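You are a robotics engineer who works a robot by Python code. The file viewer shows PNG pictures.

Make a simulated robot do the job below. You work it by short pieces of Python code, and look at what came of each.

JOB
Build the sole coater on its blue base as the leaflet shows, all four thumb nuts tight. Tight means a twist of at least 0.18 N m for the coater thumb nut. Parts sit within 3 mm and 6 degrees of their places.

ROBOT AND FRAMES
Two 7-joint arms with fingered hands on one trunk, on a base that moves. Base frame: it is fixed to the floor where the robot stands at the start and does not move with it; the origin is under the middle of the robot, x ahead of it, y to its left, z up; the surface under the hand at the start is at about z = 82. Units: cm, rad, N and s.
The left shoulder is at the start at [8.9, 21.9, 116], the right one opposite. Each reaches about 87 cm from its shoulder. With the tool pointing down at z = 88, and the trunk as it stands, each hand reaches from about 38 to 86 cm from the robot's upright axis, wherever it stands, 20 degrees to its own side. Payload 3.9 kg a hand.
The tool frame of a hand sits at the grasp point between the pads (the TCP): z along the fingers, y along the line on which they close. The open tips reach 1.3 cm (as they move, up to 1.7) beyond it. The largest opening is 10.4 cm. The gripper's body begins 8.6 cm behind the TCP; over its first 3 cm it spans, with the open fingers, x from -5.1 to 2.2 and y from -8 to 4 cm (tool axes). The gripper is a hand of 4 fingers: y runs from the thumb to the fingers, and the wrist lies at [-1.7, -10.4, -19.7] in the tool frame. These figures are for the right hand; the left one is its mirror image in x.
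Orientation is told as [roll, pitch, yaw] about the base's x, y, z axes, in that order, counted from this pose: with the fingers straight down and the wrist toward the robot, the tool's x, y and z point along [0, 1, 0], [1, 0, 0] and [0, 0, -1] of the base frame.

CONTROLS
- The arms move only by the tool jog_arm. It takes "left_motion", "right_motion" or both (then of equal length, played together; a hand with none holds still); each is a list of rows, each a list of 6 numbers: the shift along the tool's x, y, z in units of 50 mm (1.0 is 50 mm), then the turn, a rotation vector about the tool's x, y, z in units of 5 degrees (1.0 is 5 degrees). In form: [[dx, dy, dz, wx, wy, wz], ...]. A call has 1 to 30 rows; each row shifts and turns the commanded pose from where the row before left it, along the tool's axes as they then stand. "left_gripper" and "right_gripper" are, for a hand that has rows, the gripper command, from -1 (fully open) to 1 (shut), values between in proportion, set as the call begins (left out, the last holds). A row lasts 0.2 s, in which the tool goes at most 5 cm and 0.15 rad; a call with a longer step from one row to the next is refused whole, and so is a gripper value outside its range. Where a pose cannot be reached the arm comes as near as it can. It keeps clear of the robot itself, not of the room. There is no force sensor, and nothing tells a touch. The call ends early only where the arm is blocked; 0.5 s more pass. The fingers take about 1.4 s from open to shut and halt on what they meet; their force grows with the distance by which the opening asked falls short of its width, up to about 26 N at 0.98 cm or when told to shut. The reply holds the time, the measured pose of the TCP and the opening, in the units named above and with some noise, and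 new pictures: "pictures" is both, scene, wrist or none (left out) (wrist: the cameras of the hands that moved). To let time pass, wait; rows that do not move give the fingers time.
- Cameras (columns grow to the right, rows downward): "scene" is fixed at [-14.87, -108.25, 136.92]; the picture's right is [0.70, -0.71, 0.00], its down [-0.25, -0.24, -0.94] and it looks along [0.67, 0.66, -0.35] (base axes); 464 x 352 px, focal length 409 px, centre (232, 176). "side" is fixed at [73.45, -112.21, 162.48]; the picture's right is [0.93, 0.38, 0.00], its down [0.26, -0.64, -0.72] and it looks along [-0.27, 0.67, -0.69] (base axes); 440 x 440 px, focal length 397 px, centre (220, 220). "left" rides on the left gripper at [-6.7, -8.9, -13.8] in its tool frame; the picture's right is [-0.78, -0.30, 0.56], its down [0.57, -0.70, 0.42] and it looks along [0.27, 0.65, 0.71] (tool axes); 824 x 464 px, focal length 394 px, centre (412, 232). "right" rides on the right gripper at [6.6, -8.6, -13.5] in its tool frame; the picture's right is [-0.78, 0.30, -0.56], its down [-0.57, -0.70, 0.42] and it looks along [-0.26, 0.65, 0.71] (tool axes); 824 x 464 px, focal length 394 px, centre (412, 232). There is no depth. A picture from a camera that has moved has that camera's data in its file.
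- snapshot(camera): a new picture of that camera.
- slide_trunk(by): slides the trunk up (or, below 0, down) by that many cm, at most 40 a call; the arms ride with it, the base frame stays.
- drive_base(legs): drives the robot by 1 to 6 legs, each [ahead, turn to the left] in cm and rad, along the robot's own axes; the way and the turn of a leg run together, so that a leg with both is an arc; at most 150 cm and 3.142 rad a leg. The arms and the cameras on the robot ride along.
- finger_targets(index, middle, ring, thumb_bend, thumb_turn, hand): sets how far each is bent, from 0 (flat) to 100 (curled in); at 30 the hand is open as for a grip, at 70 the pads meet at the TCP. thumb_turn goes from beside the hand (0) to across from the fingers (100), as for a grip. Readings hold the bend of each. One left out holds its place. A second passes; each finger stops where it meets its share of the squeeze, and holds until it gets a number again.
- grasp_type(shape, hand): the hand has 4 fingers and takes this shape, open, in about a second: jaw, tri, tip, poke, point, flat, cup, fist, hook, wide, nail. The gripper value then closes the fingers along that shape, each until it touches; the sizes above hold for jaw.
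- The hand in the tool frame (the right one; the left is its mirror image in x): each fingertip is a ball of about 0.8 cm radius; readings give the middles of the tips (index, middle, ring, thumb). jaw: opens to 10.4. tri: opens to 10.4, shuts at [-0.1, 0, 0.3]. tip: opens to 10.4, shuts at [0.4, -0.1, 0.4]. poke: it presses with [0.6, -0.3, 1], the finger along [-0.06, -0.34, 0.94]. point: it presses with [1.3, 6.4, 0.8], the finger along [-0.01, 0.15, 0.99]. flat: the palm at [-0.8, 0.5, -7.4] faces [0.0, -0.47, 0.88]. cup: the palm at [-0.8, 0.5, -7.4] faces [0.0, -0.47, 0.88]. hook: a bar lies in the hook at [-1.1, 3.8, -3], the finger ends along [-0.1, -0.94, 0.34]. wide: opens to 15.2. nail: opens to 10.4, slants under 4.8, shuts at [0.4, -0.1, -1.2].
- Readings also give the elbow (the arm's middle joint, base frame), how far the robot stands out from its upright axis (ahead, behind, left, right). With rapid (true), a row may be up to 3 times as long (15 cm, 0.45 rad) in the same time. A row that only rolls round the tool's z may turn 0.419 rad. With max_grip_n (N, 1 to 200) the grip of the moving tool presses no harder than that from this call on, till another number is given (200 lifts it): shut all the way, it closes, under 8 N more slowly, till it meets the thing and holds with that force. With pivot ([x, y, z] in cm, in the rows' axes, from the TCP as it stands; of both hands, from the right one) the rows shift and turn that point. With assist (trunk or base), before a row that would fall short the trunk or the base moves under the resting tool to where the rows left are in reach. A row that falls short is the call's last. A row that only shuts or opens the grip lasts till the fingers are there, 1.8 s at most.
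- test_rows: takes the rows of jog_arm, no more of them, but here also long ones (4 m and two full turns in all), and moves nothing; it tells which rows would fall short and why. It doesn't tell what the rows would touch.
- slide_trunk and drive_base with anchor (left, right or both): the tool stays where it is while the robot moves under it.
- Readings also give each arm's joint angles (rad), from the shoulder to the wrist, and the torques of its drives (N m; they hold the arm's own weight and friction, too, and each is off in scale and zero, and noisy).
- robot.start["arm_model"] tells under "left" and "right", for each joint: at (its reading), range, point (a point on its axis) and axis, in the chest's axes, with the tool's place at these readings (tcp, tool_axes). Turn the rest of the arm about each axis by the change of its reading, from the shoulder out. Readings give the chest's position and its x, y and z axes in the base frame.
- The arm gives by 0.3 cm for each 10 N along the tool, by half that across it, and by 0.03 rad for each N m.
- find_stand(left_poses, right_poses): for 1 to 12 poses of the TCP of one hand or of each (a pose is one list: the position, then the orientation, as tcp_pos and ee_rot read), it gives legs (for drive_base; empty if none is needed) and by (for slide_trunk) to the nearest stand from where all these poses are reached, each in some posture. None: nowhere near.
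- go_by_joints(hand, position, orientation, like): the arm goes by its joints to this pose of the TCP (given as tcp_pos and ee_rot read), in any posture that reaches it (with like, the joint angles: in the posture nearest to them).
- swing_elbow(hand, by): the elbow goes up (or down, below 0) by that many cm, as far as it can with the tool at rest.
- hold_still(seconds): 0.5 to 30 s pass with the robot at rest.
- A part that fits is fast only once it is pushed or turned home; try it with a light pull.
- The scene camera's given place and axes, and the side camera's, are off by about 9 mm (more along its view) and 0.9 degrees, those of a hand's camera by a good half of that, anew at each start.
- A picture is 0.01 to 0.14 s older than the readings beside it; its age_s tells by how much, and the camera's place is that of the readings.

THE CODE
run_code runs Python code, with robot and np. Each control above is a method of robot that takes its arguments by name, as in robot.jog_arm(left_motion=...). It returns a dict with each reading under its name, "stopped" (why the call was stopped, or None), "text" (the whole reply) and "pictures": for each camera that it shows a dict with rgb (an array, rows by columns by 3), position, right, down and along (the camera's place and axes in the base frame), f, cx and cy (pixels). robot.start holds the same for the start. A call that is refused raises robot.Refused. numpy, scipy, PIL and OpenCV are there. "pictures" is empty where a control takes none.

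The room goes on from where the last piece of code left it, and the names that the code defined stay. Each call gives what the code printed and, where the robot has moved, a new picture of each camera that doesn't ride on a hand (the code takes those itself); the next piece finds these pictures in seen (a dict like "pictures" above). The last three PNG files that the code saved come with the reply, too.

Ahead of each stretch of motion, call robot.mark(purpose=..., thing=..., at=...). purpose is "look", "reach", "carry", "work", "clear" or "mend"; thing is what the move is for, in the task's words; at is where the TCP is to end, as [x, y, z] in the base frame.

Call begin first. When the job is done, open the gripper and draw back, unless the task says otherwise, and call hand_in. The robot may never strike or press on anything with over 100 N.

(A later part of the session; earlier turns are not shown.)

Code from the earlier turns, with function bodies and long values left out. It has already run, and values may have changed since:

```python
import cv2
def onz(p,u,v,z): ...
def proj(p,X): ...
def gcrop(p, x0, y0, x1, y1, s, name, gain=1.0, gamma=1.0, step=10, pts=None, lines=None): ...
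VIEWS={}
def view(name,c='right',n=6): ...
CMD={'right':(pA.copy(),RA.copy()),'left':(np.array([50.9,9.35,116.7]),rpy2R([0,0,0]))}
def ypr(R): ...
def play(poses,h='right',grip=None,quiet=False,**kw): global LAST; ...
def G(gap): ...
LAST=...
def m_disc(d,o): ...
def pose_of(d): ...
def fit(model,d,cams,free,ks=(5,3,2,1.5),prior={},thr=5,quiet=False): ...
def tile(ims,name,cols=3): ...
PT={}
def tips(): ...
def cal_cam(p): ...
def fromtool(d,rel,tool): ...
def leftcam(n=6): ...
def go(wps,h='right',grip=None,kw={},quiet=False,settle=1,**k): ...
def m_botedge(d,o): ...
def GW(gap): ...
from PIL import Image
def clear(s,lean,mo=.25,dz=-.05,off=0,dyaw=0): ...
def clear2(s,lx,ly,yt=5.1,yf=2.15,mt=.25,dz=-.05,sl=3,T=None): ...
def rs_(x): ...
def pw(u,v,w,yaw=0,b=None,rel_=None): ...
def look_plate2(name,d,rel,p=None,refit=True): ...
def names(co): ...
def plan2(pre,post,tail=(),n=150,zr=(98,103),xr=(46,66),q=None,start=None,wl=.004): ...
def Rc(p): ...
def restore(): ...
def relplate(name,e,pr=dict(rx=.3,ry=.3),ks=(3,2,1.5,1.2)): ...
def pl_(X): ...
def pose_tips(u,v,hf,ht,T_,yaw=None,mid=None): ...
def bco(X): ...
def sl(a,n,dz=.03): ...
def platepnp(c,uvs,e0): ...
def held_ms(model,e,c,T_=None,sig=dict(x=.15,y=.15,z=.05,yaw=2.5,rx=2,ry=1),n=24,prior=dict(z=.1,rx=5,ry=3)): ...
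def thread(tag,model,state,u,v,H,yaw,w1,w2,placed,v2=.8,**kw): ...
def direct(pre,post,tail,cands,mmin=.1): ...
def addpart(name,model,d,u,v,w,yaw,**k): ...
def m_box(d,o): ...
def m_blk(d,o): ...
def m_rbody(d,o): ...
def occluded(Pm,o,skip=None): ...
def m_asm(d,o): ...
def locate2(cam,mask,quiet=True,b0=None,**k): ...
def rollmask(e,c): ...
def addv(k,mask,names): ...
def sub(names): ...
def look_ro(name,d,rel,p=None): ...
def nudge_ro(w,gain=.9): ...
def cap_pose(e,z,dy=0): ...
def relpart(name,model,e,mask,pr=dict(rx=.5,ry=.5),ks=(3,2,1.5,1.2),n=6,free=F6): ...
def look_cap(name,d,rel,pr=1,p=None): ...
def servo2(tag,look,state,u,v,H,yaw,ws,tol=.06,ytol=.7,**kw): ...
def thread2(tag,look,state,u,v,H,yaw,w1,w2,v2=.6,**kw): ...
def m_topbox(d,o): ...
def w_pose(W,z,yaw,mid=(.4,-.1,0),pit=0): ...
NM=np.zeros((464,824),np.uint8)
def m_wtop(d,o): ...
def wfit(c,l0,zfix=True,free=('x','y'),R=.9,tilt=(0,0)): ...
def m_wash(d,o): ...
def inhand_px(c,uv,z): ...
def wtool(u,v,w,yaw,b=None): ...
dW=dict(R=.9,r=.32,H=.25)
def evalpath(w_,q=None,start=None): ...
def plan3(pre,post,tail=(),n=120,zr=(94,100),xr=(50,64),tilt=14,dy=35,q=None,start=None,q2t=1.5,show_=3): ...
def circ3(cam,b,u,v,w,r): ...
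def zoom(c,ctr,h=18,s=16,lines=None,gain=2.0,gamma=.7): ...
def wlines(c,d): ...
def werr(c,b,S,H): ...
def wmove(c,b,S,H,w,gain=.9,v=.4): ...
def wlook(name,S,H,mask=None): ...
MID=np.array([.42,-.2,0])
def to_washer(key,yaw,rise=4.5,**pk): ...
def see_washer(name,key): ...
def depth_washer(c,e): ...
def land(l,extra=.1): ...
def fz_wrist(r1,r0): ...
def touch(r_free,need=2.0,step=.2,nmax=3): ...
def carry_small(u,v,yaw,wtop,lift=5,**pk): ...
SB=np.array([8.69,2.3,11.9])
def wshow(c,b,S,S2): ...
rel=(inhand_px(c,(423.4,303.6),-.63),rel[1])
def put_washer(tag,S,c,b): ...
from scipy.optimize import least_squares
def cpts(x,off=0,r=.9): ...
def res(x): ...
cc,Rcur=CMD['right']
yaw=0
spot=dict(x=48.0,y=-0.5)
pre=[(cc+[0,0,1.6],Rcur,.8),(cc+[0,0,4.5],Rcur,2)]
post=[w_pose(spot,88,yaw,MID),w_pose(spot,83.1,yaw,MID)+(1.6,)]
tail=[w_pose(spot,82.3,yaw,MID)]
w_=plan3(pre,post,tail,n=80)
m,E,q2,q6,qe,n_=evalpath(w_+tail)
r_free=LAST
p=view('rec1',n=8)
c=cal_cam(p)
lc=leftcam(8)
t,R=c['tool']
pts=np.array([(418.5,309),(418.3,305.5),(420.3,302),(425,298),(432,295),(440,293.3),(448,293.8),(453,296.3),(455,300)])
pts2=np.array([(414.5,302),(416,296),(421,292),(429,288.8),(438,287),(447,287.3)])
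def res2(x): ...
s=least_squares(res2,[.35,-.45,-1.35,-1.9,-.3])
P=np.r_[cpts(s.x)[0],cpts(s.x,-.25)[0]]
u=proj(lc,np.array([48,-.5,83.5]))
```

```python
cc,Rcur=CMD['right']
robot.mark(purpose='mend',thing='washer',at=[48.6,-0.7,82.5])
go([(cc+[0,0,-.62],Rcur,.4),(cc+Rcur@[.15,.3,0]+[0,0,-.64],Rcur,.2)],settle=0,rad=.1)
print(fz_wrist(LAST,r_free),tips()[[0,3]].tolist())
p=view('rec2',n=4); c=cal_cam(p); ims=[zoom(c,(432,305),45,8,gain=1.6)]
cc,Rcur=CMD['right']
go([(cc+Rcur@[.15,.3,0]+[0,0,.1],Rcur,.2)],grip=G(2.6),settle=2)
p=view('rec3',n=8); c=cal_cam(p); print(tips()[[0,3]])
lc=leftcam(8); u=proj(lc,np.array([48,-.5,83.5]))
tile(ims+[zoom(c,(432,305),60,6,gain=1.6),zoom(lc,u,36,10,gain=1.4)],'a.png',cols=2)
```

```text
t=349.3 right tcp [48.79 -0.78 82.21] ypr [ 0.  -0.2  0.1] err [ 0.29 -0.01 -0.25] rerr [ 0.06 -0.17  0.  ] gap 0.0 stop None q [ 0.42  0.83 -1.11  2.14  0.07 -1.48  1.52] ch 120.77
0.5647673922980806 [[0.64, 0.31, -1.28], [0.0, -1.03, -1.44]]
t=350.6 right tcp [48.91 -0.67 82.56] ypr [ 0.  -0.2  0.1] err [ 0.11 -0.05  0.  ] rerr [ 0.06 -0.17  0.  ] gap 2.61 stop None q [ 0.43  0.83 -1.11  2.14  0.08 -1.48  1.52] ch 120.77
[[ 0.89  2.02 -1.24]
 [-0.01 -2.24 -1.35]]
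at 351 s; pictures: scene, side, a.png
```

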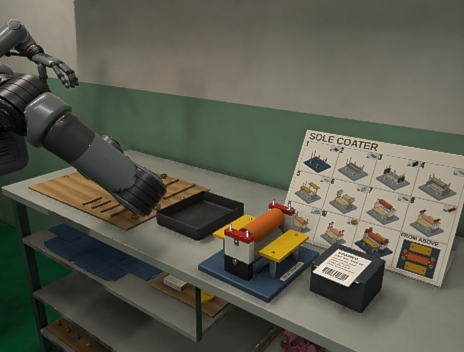

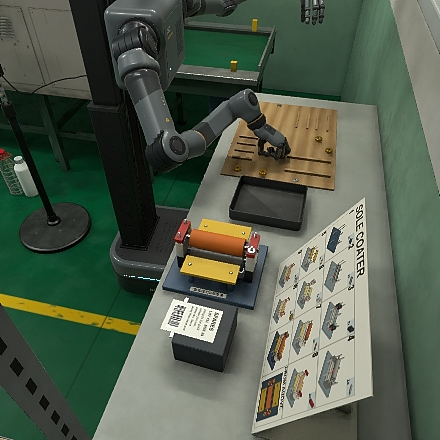

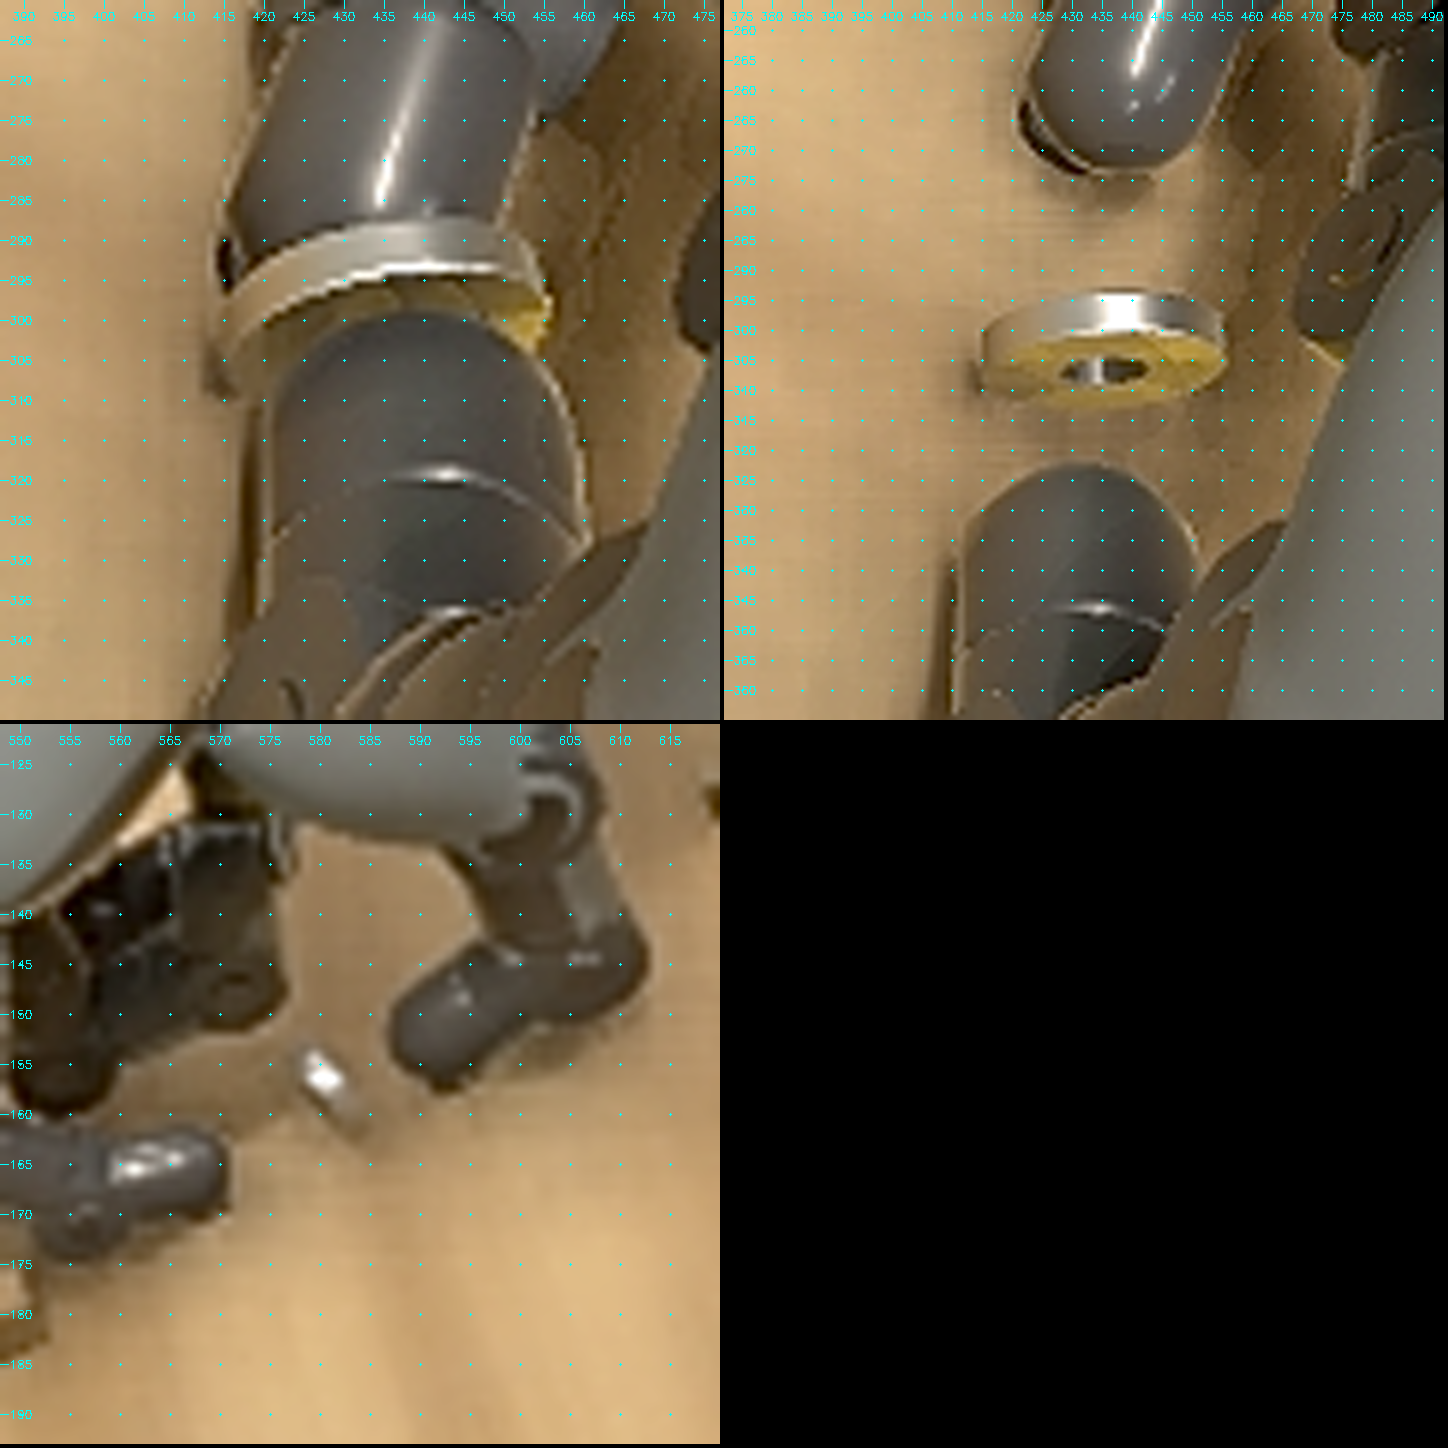

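```python
t,R=c['tool']
pts=np.array([(418,307.5),(422,303.3),(430,301.2),(440,300.2),(450,301),(455.7,305),(452,309.3),(443,312.3),(432,313.2),(422,312)])
pts2=np.array([(414.5,302),(418,297.3),(426,294.7),(437,293.3),(447,294)])
s=least_squares(res2,[.35,-.45,-1.35,-2.1,-.0]); n=cpts(s.x)[1]; print(s.x[:3].round(2),n.round(2),round(s.cost,3),(t+R@s.x[:3]).round(2))
tp=tips(); 
# thumb ball centre to touch the face 0.7 above the washer centre, then 0.55 further
hit=s.x[:3]+np.array([0,0,-.65])+n*.75; d=hit-tp[3]; print(d.round(2))
cc,Rcur=CMD['right']; nh=n*[1,1,0]; nh/=np.linalg.norm(nh)
w_=[(cc+Rcur@(d+nh*.5),Rcur,.5),(cc+Rcur@(d-nh*.6+[0,0,-.1]),Rcur,.3)]
robot.mark(purpose='mend',thing='washer',at=w_[-1][0].round(1).tolist())
go(w_,settle=2,rad=.3)
p=view('rec4',n=8); c=cal_cam(p); print(tips()[[0,3]])
lc=leftcam(8); u=proj(lc,np.array([49,-.5,83.5]))
tile([zoom(c,(432,305),60,6,gain=1.6),zoom(lc,u,36,10,gain=1.4)],'a.png',cols=2)
```

```text
[ 0.31 -0.57 -1.34] [-0.4  -0.92  0.02] 5.405 [48.33 -0.45 83.85]
[ 0.02  0.98 -0.63]
t=352.3 right tcp [50.55 -0.41 83.14] ypr [ 0.  -0.2  0.1] err [ 0.22 -0.05 -0.15] rerr [ 0.06 -0.17  0.  ] gap 2.6 stop None q [ 0.46  0.82 -1.08  2.11  0.12 -1.47  1.49] ch 120.77
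[[ 0.89  2.02 -1.24]
 [-0.01 -2.24 -1.35]]
at 352 s; pictures: scene, side, a.png
```

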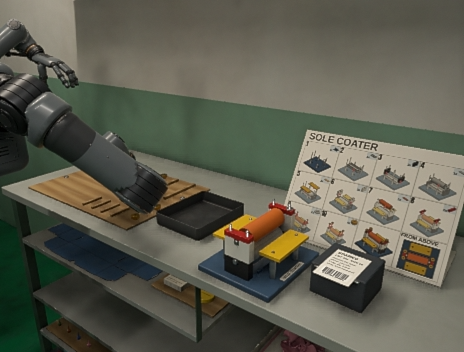

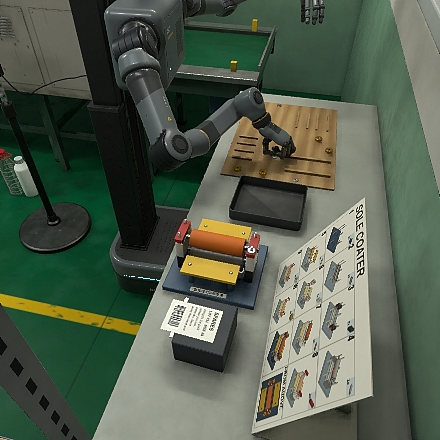

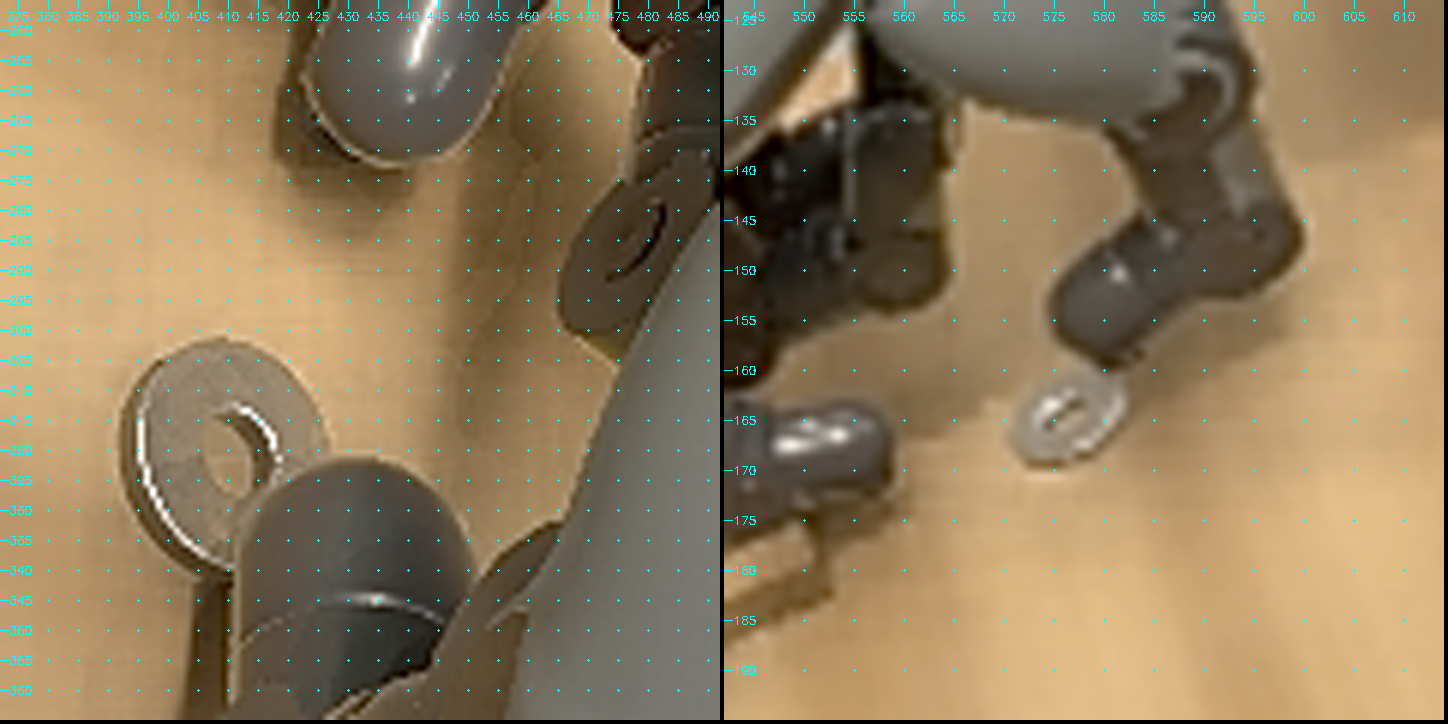

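```python
c['mask']=np.zeros(c['rgb'].shape[:2],np.uint8); cv2.circle(c['mask'],(431,342),23,1,-1)
X=onz(c,411,320.5,83.1); print(X)
PT['w2']=(m_disc,dict(x=X[0],y=X[1],z=83.1,R=.9,H=.25,r=.32))
e=fit(m_wtop,PT['w2'][1],[c],['x','y'],ks=(2.5,1.5,1.2)); e=fit(m_wash,e,[c],['x','y'],ks=(1.5,1.2)); t,R=c['tool']; l=R.T@(np.array([e['x'],e['y'],e['z']])-t); print('in tool',l.round(2))
e2,l2=depth_washer(c,e); print(l2.round(2))
tile([zoom(c,(412,320),30,12,gain=1.6,lines=wlines(c,e)),zoom(c,(412,320),30,12,gain=1.6,lines=wlines(c,e2))],'a.png',cols=2)
print(t,CMD['right'][0])
for k in VIEWS:
    if k.startswith('w1') or k.startswith('w2'): print(k,np.round(VIEWS[k]['read']['right_tcp_pos'],2),np.array(VIEWS[k]['read']['right_fingertips'])[[0,3]].tolist())
```

```text
[49.503  0.052 83.1  ]
x=49.51(0.01) y=0.03(0.01) n [34] rms 0.17
x=49.51(0.00) y=0.03(0.00) n [63] rms 0.16
in tool [ 0.52 -1.01  0.04]
x=49.49(0.04) y=0.03(0.03) z=83.13(0.07) r=0.32(0.01) n [34] rms 0.12
[ 0.53 -1.03  0.  ]
[50.519 -0.497 83.14 ] [50.333 -0.361 83.288]
w1a [54.32  3.99 88.41] [[1.19, 5.77, 0.27], [0.0, -6.01, 0.13]]
w1b [54.11  4.07 85.11] [[0.9, 2.02, -1.2], [0.17, -2.28, -1.23]]
w1c [53.71  4.11 82.83] [[0.91, 2.04, -1.21], [0.17, -2.28, -1.23]]
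w1d [53.77  4.17 82.52] [[0.91, 2.04, -1.21], [0.17, -2.28, -1.23]]
w1e [53.97  4.12 82.36] [[0.91, 2.04, -1.21], [0.08, -2.32, -1.45]]
w1f [53.99  4.12 82.37] [[0.8, 1.14, -1.2], [0.06, -1.71, -1.37]]
w1g [53.91  4.01 84.54] [[0.77, 0.97, -1.18], [0.06, -1.71, -1.37]]
w1h [ 58.39 -54.15  96.43] [[0.77, 0.97, -1.18], [0.12, -1.66, -1.31]]
w1i [ 58.43 -54.14  95.12] [[0.77, 0.97, -1.18], [0.12, -1.66, -1.31]]
w1j [ 58.37 -54.11  94.99] [[0.77, 0.97, -1.18], [0.12, -1.66, -1.31]]
w1k [ 58.22 -54.24  94.45] [[0.77, 0.97, -1.18], [0.12, -1.66, -1.31]]
w1r [ 58.32 -54.14  94.02] [[0.87, 1.93, -1.19], [0.08, -2.25, -1.31]]
w2a [66.05 -2.58 84.3 ] [[0.87, 1.93, -1.19], [0.08, -2.25, -1.31]]
w2b [65.99 -2.61 82.64] [[0.87, 1.93, -1.19], [0.08, -2.25, -1.31]]
w2c [66.08 -2.77 82.39] [[0.82, 1.14, -1.13], [-0.03, -1.68, -1.31]]
w2d [ 57.84 -49.7   95.67] [[0.83, 1.0, -1.12], [-0.03, -1.68, -1.31]]
w2s0 [ 57.6  -49.64  95.42] [[0.83, 1.0, -1.12], [-0.03, -1.68, -1.31]]
w2sin [ 57.49 -49.61  94.43] [[0.84, 0.64, -1.36], [-0.04, -1.22, -1.34]]
w2x [ 57.49 -49.61  94.43] [[0.84, 0.64, -1.36], [-0.04, -1.22, -1.34]]
at 352 s; pictures: a.png
```

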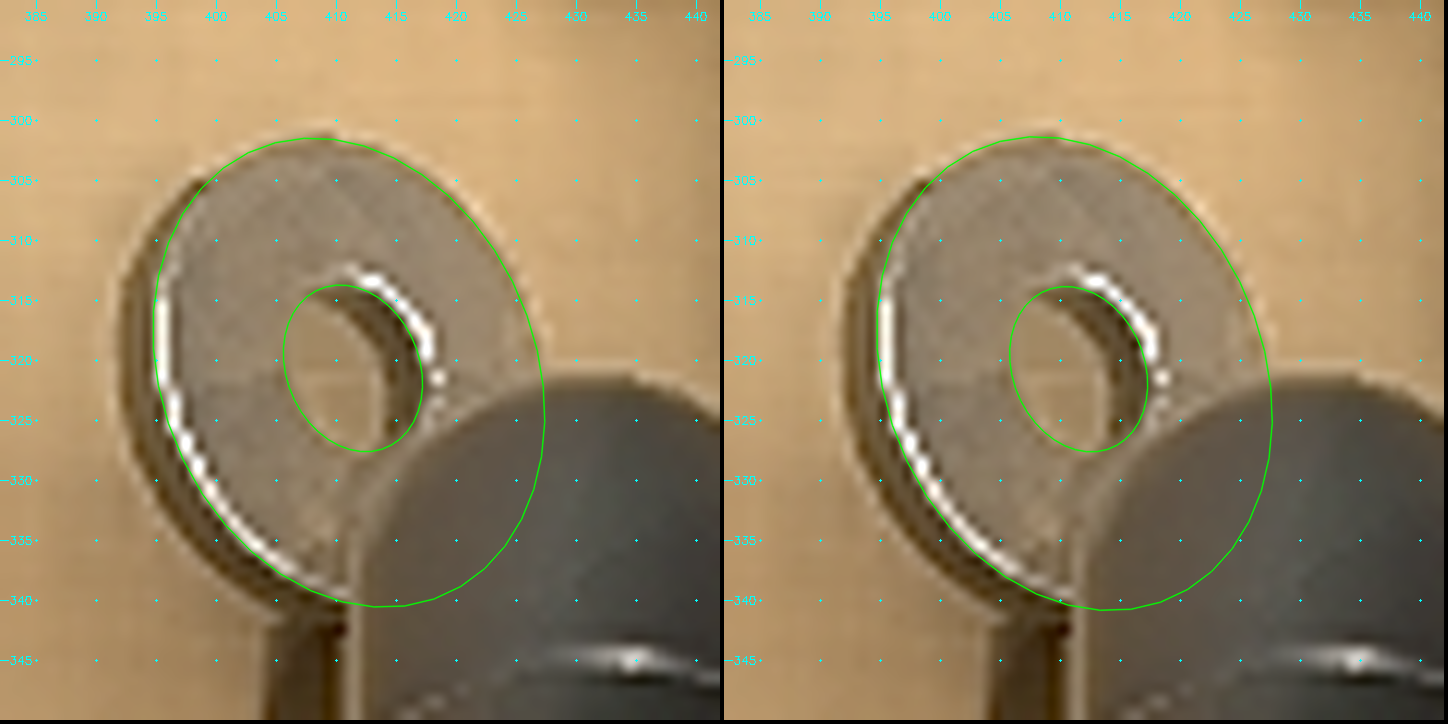

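```python
PT['w2']=(m_disc,dict(e))
cc,Rcur=CMD['right']; tg=np.array([e['x'],e['y'],0])-Rcur@[.36,-.15,0]; tg[2]=82.7
robot.mark(purpose='mend',thing='washer',at=[*tg[:2].round(1).tolist(),82.3])
go([(tg+[0,0,.5],Rcur,.6),(tg,Rcur,.35)],rad=.3); r_free=LAST
c,e,l=see_washer('rec5','w2'); e2,l2=depth_washer(c,e); print(l2.round(2),tips()[[0,3]].tolist())
tile([zoom(c,(428,305),45,10,gain=1.6,lines=wlines(c,e))],'a.png',cols=2)
```

```text
t=353.3 right tcp [49.86 -0.41 82.78] ypr [-0.1 -0.6  0.2] err [ 0.2  -0.08  0.08] rerr [ 0.17 -0.63 -0.11] gap 2.64 stop None q [ 0.44  0.81 -1.09  2.12  0.09 -1.47  1.51] ch 120.69
x=49.46(0.01) y=0.05(0.01) n [39] rms 0.16
x=49.46(0.00) y=0.05(0.00) n [68] rms 0.14
in tool [ 0.45 -0.32 -0.33]
x=49.44(0.05) y=0.06(0.03) z=83.13(0.07) r=0.32(0.01) n [39] rms 0.12
[ 0.45 -0.34 -0.36] [[0.89, 2.02, -1.24], [-0.01, -2.24, -1.35]]
at 353 s; pictures: scene, side, a.png
```

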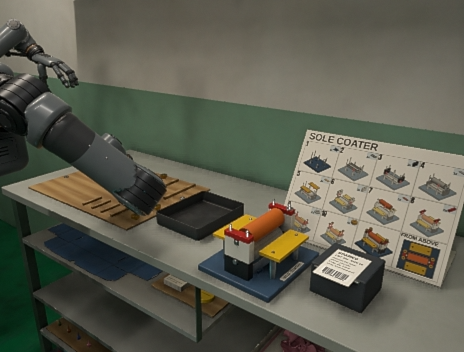

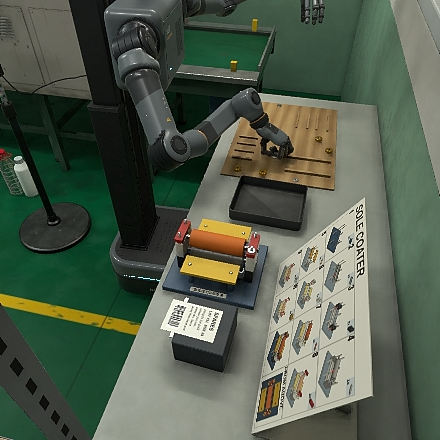

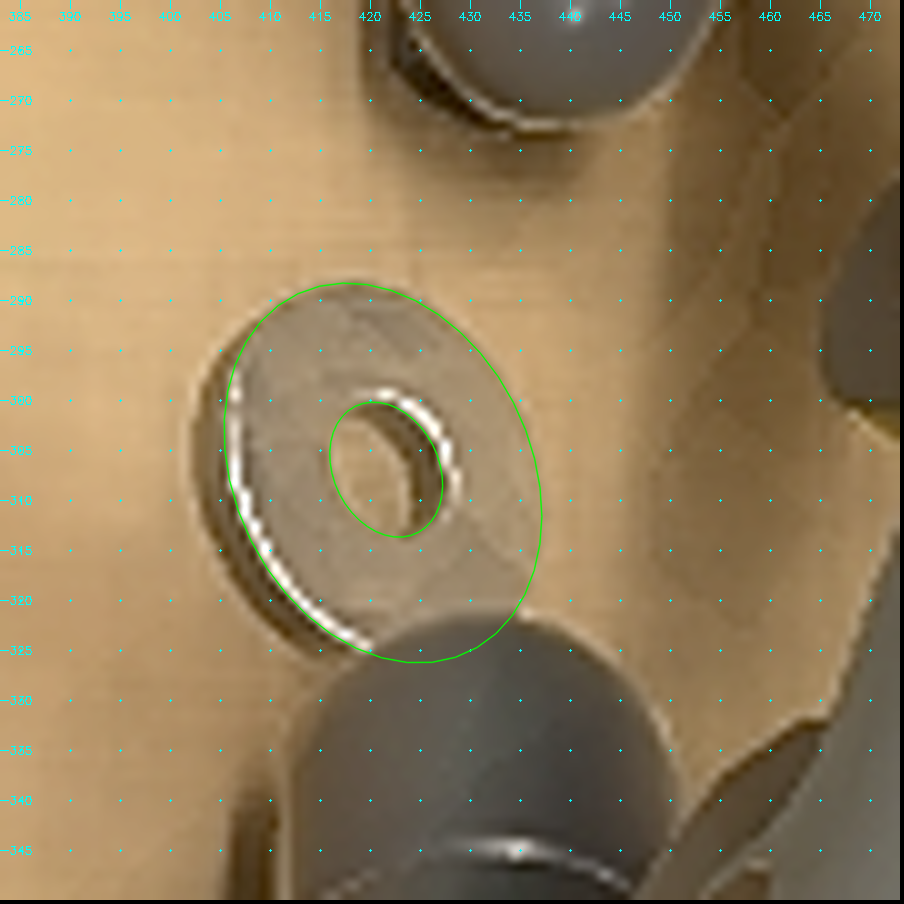

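```python
cc,Rcur=CMD['right']; tg=cc+Rcur@[.12,-.15,0]+[0,0,-.42]
go([(tg+[0,0,.2],Rcur,.25),(tg,Rcur,.25)],rad=.1); touch(r_free,step=.15)
c,e,l=see_washer('rec6','w2'); e2,l2=depth_washer(c,e); print(l2.round(2),tips()[[0,3]].tolist())
tile([zoom(c,(428,305),45,10,gain=1.6,lines=wlines(c,e))],'a.png',cols=2)
```

```text
t=354.2 right tcp [49.61 -0.3  82.31] ypr [-0.2 -0.5  0.2] err [ 0.1  -0.09  0.03] rerr [ 0.17 -0.52 -0.17] gap 2.51 stop None q [ 0.44  0.81 -1.1   2.11  0.08 -1.47  1.51] ch 120.67
Fz -1.2 [[0.92, 1.85, -1.15], [-0.01, -2.24, -1.35]]
t=354.8 right tcp [49.64 -0.29 82.29] ypr [-0.2 -0.6  0.2] err [ 0.13 -0.08  0.16] rerr [ 0.17 -0.63 -0.17] gap 2.52 stop None q [ 0.44  0.8  -1.1   2.11  0.08 -1.46  1.51] ch 120.73
Fz -0.1 [[0.91, 1.76, -1.24], [-0.01, -2.24, -1.35]]
t=355.6 right tcp [49.57 -0.29 82.26] ypr [-0.2 -0.6  0.3] err [ 0.06 -0.08  0.28] rerr [ 0.29 -0.63 -0.17] gap 2.59 stop None q [ 0.44  0.8  -1.1   2.11  0.08 -1.46  1.52] ch 120.73
Fz 0.6 [[0.86, 1.91, -1.18], [0.02, -2.06, -1.35]]
t=356.1 right tcp [49.44 -0.3  82.34] ypr [-0.2 -0.6  0.3] err [-0.07 -0.09  0.51] rerr [ 0.34 -0.63 -0.23] gap 2.64 stop None q [ 0.43  0.81 -1.1   2.11  0.08 -1.46  1.52] ch 120.69
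Fz 4.3
x=49.48(0.01) y=0.05(0.01) n [44] rms 0.20
x=49.48(0.00) y=0.05(0.00) n [77] rms 0.20
in tool [ 0.39  0.02 -0.78]
x=49.41(0.04) y=0.09(0.03) z=83.20(0.06) r=0.32(0.01) n [45] rms 0.14
[ 0.44 -0.05 -0.88] [[0.87, 2.01, -1.16], [0.07, -2.11, -1.41]]
at 356 s; pictures: scene, side, a.png
```

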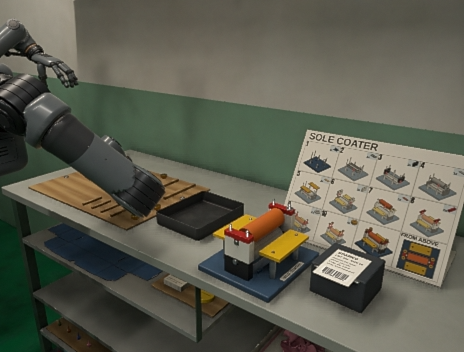

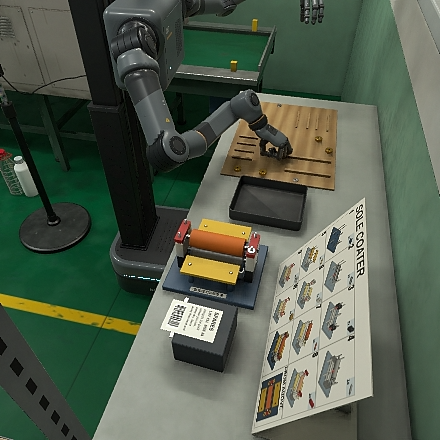

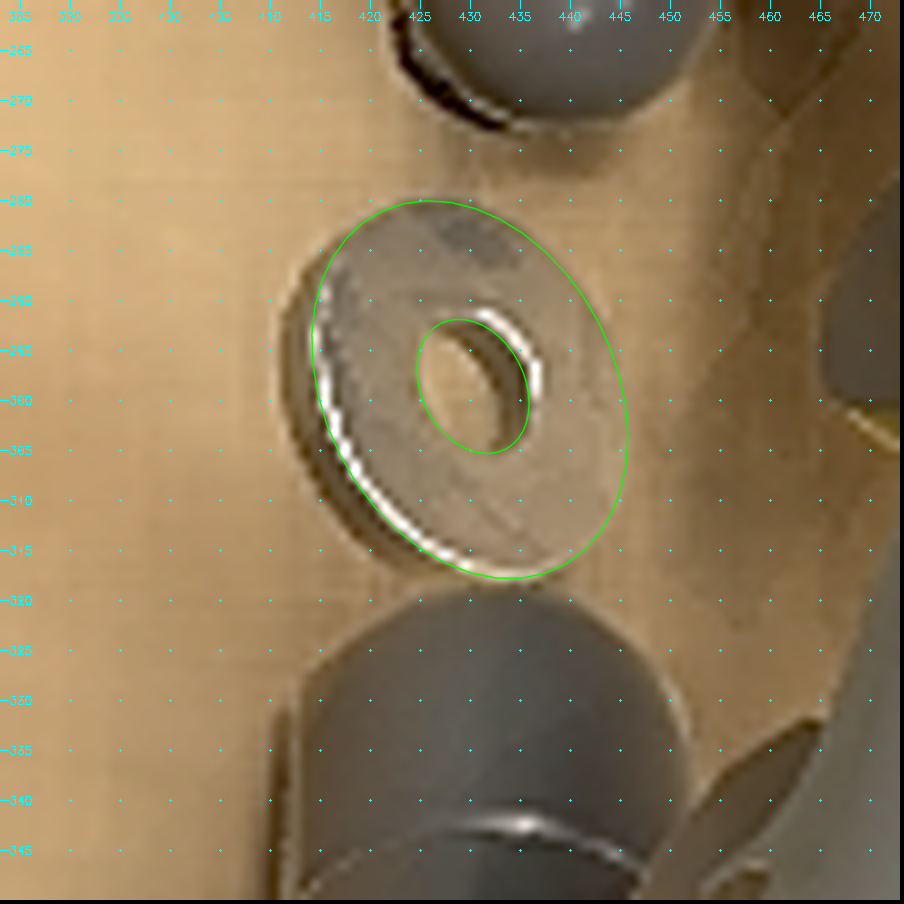

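```python
robot.mark(purpose='mend',thing='washer',at=[49.5,-0.2,84.6])
lcA=leftcam(10)
play([CMD['right']]*8,grip=1,max_grip_n=5); print(tips()[[0,3]].tolist())
cA,eA,lA=see_washer('rec7','w2'); eA2,lA2=depth_washer(cA,eA); print(lA2.round(2)); lcB=leftcam(10)
cc,Rcur=CMD['right']; go([(cc+[0,0,2.8],Rcur,.8)]); print(tips()[[0,3]].tolist())
p=view('rec8',n=10); c=cal_cam(p); c['mask']=NM; lcC=leftcam(10)
e=fromtool(dW,(lA+[0,0,.05],np.diag([1,-1,-1.])),c['tool']); e=fit(m_wtop,e,[c],['x','y'],ks=(4,2.5,1.5,1.2)); e2,l2=depth_washer(c,e); print(l2.round(2))
u=proj(lcC,np.array([49.5,0,84.3]))
tile([zoom(cA,(428,303),36,10,gain=1.6,lines=wlines(cA,eA2)),zoom(c,(428,303),36,10,gain=1.6,lines=wlines(c,e2)),zoom(lcB,u,24,15,gain=1.4,lines=wlines(lcB,eA2)),zoom(lcC,u,24,15,gain=1.4,lines=wlines(lcC,e2))],'a.png',cols=2)
```

```text
t=358.2 right tcp [49.91 -0.2  82.32] ypr [-0.1 -0.7  0.3] err [0.4  0.01 0.49] rerr [ 0.34 -0.75 -0.11] gap 1.34 stop None q [ 0.44  0.8  -1.1   2.1   0.08 -1.46  1.51] ch 120.79
[[0.8, 0.91, -1.17], [0.05, -2.02, -1.31]]
x=49.35(0.01) y=-0.05(0.01) n [34] rms 0.24
x=49.35(0.00) y=-0.05(0.00) n [61] rms 0.22
in tool [ 0.13 -0.5  -0.74]
x=49.27(0.06) y=0.00(0.04) z=83.22(0.09) r=0.32(0.01) n [34] rms 0.20
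[ 0.18 -0.58 -0.85]
t=359.4 right tcp [49.53 -0.18 84.53] ypr [ 0.  -0.1  0.1] err [ 0.02  0.03 -0.1 ] rerr [ 0.06 -0.11  0.  ] gap 0.79 stop None q [ 0.46  0.82 -1.08  2.16  0.13 -1.52  1.5 ] ch 120.78
[[0.87, 0.75, -1.01], [0.1, -1.92, -1.36]]
x=48.94(0.01) y=-0.02(0.01) n [30] rms 0.29
x=48.89(0.07) y=0.01(0.05) z=85.26(0.09) r=0.32(0.01) n [29] rms 0.25
[ 0.23 -0.61 -0.75]
at 359 s; pictures: scene, side, a.png
```

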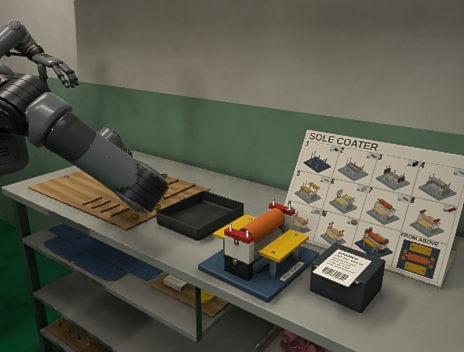

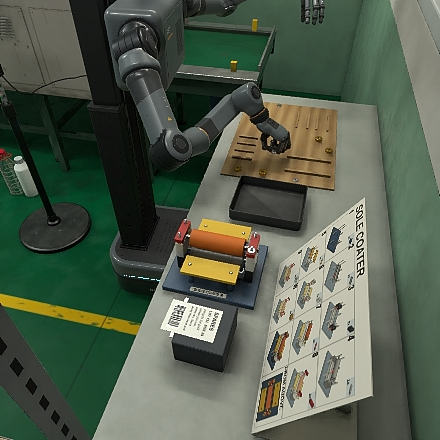

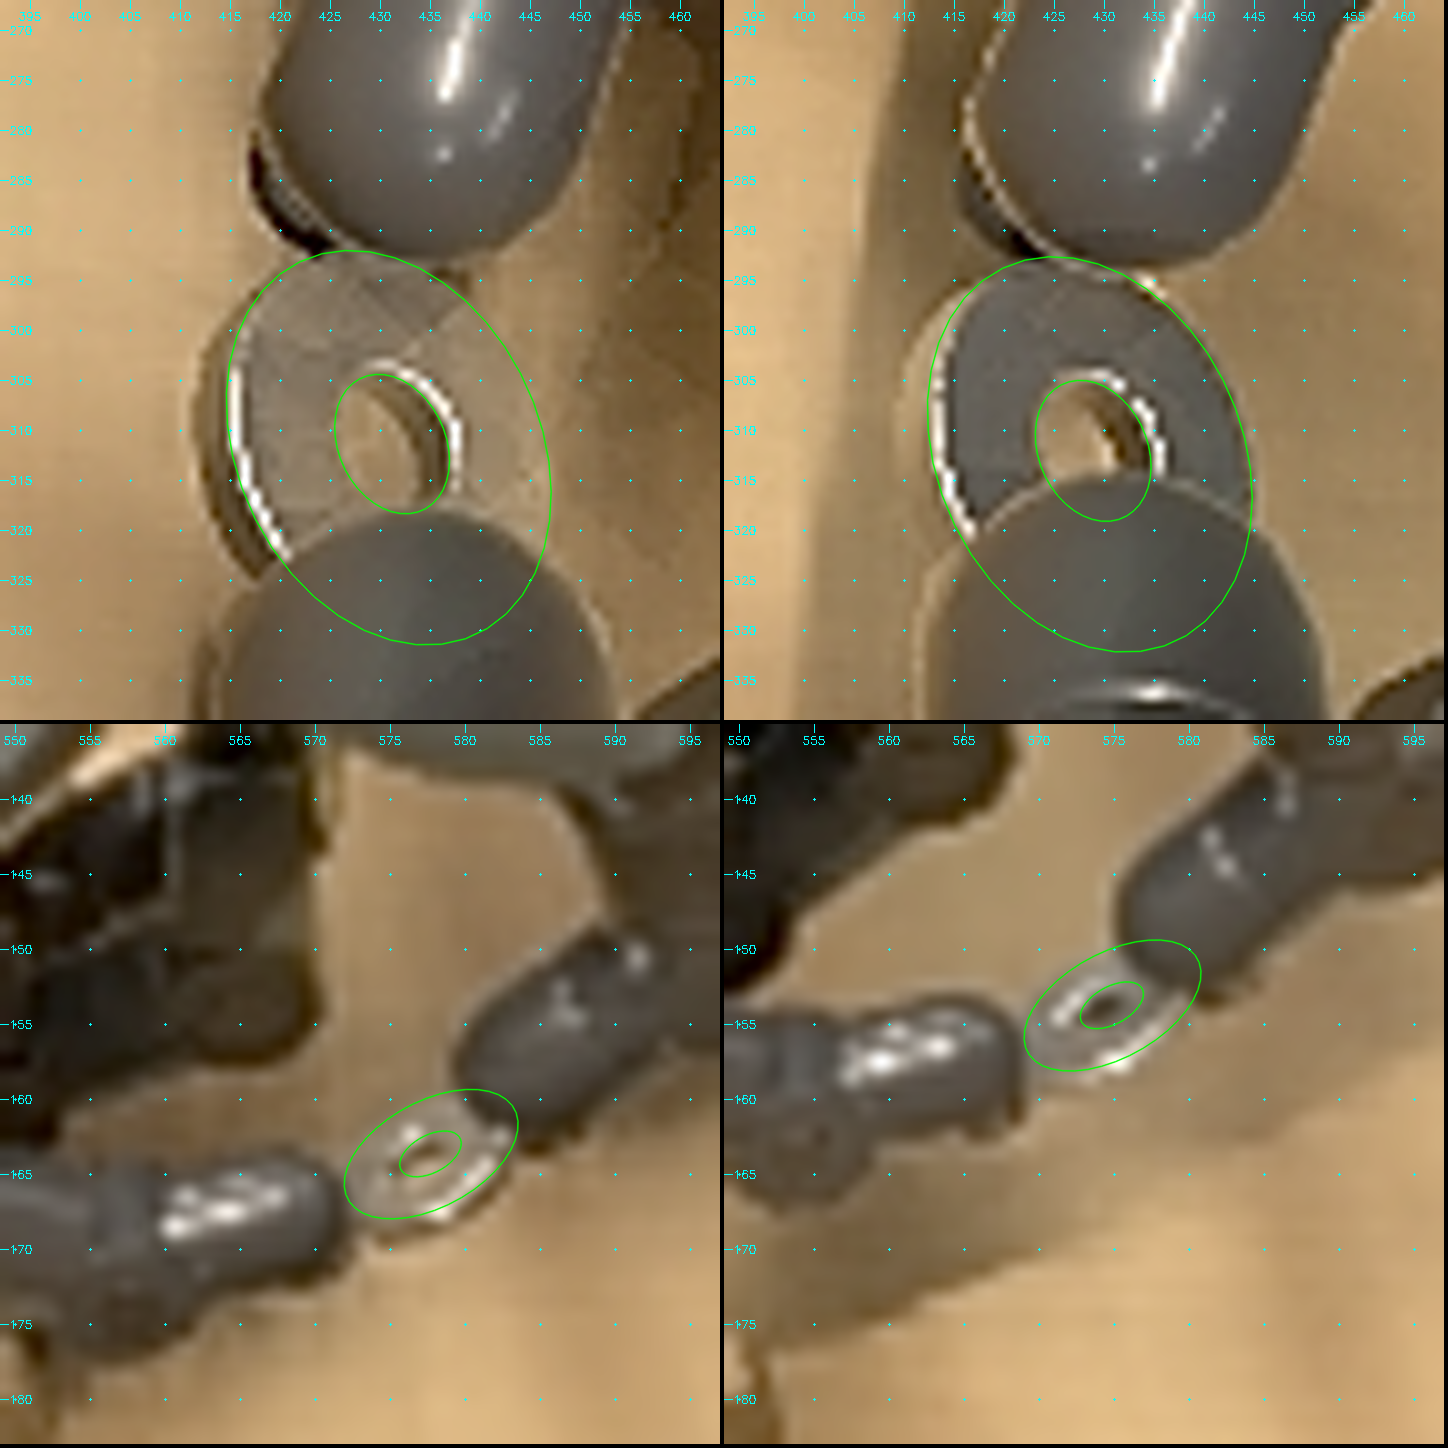

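```python
M=np.zeros(c['rgb'].shape[:2],np.uint8); cv2.circle(M,(432,335),22,1,-1); cv2.circle(M,(432,277),17,1,-1); c['mask']=M
t,R=c['tool']
for mdl in (m_wtop,m_wash):
    e5=fit(mdl,dict(e2,rx=0,ry=0,yaw=0,R=.907),[c],['x','y','z','rx','ry'],ks=(1.5,1.2,1.0),prior=dict(z=.15,rx=10,ry=10)); print((R.T@(pose_of(e5)[0]-t)).round(2),(R.T@pose_of(e5)[1][:,2]).round(3))
cA['mask']=M
e5A=fit(m_wash,dict(eA2,rx=0,ry=0,yaw=0,R=.907),[cA],['x','y','z','rx','ry'],ks=(1.5,1.2,1.0),prior=dict(z=.15,rx=10,ry=10))
def wl2(c,d):
    t,R=pose_of(d); a=np.linspace(0,2*np.pi,61); return [proj(c,t+np.c_[r*np.cos(a),r*np.sin(a),z+0*a]@R.T) for r,z in((d['R'],0),(d['r'],0),(d['R'],-d['H']),(d['r'],-d['H']))]
tile([zoom(c,(428,308),24,15,gain=1.6),zoom(c,(428,308),24,15,gain=1.6,lines=wl2(c,e5)),zoom(lcA,(577,164),12,30,gain=1.3),zoom(lcC,(574,154),12,30,gain=1.3)],'a.png',cols=2)
```

```text
x=48.90(0.10) y=0.02(0.07) z=85.25(0.13) rx=-1.27(1.37) ry=0.94(1.29) n [24] rms 0.20
[ 0.23 -0.6  -0.75] [ 0.022  0.019 -1.   ]
x=48.92(0.08) y=-0.01(0.06) z=85.22(0.11) rx=-1.20(1.15) ry=0.79(1.06) n [42] rms 0.19
[ 0.21 -0.58 -0.71] [ 0.02   0.017 -1.   ]
x=49.22(0.08) y=0.04(0.06) z=83.28(0.11) rx=-0.55(1.02) ry=0.72(1.10) n [44] rms 0.16
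at 359 s; pictures: a.png
```

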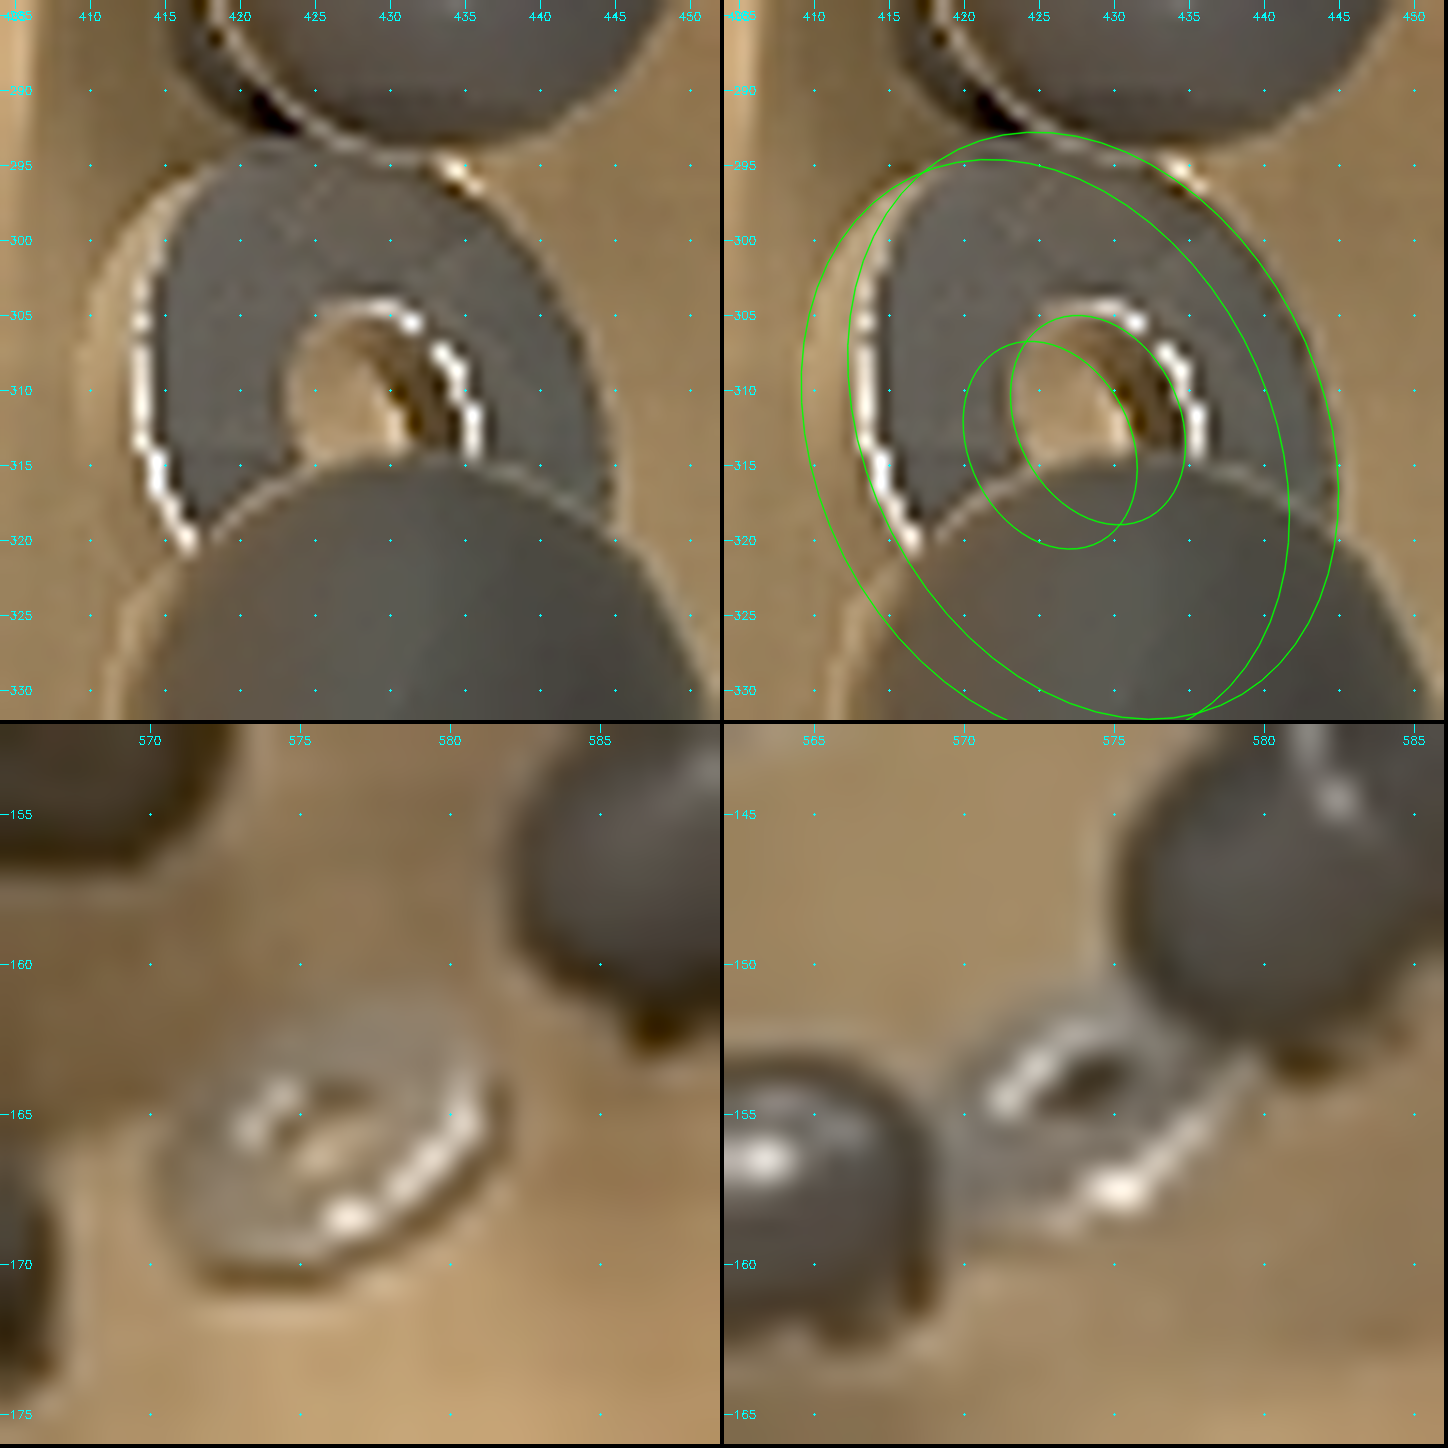

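```python
t,R=c['tool']; px=proj(c,pose_of(e5)[0]); u0=proj(lcA,np.array([49.48,.05,83.1]))
for z in(-.85,-.75,-.65,-.55):
    l=inhand_px(c,px,z); print(z,l.round(2),(proj(lcC,t+R@l)-u0).round(2))
print(px)
rel=(inhand_px(c,px,-.69),rel[1]); print(rel[0])
w_,tail=carry_small(SB[0],SB[1],-50,11.9+.25+1.0,lift=3.5,n=80)
m,E,q2,q6,qe,n_=evalpath(w_+tail); print(m,E,q2,q6); print([ (x[0].round(1).tolist(),ypr(x[1]).round().tolist()) for x in w_])
```

```text
-0.85 [ 0.28 -0.68 -0.85] [ -1.61 -11.51]
-0.75 [ 0.23 -0.61 -0.75] [ -1.81 -11.11]
-0.65 [ 0.18 -0.54 -0.65] [ -2.01 -10.71]
-0.55 [ 0.12 -0.47 -0.55] [ -2.2  -10.31]
[428.984 311.954]
[ 0.197 -0.569 -0.69 ]
via [56.3  0.7 94.3 -5.1  2.  -0.2] marg 0.17 q2 1.49 q6 -1.23 [-0.36  1.45  0.09  1.87  0.74 -1.23  1.46] 20
0.16599621691341104 0.00011767475048248574 1.493200388984166 -1.2261934758721171
[([49.5, -0.2, 86.2], [0.0, 0.0, 0.0]), ([49.5, -0.2, 88.1], [0.0, 0.0, 0.0]), ([56.3, -33.4, 94.3], [-40.0, 2.0, -0.0]), ([58.1, -47.7, 98.6], [-50.0, 0.0, 0.0]), ([58.1, -49.7, 96.0], [-50.0, 0.0, 0.0])]
at 359 s; pictures: none, as the robot has not moved
```

```python
rel=(inhand_px(c,px,-.75),rel[1])
robot.mark(purpose='carry',thing='washer',at=wtool(*SB[:2],10.85,-50)[0].round(1).tolist())
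go(w_,v=3.5); print(tips()[[0,3]].tolist())
c,b=wlook('w2B0',SB,.25); c['mask']=M
e=fit(m_wash,dict(fromtool(dW,rel,c['tool']),R=.907),[c],['x','y'],ks=(2,1.5,1.2,1.0)); t,R=c['tool']; print(proj(c,pose_of(e)[0]),R.T@(pose_of(e)[0]-t))
tile([zoom(c,(420,312),30,12,gain=2.2),zoom(c,(420,312),30,12,lines=wlines(c,e)+[circ3(c,b,*SB[:2],11.9,.19),circ3(c,b,*SB[:2],10.52,.3)],gain=2.2)],'a.png')
```

```text
t=364.2 right tcp [ 58.12 -49.83  96.11] ypr [-49.8  -0.3  -0.2] err [ 0.07 -0.18  0.07] rerr [-0.37 -0.01  0.21] gap 0.81 stop None q [-0.35  1.42  0.17  1.89  0.75 -1.29  1.4 ] ch 120.8
[[0.87, 0.75, -1.01], [0.05, -1.88, -1.33]]
x=49.40(0.01) y=-52.40(0.03) z=83.68(0.05) yaw=6.85(0.05) rx=0.12(0.09) ry=0.08(0.04) n [87] rms 0.25
err [ 0.072 -0.101 12.953] true-cmd [ 0.089 -0.149 -0.002] [-0.48 -0.12  0.29]
x=57.85(0.01) y=-49.26(0.01) n [45] rms 0.32
[430.103 311.731] [ 0.178 -0.565 -0.75 ]
at 364 s; pictures: scene, side, a.png
```

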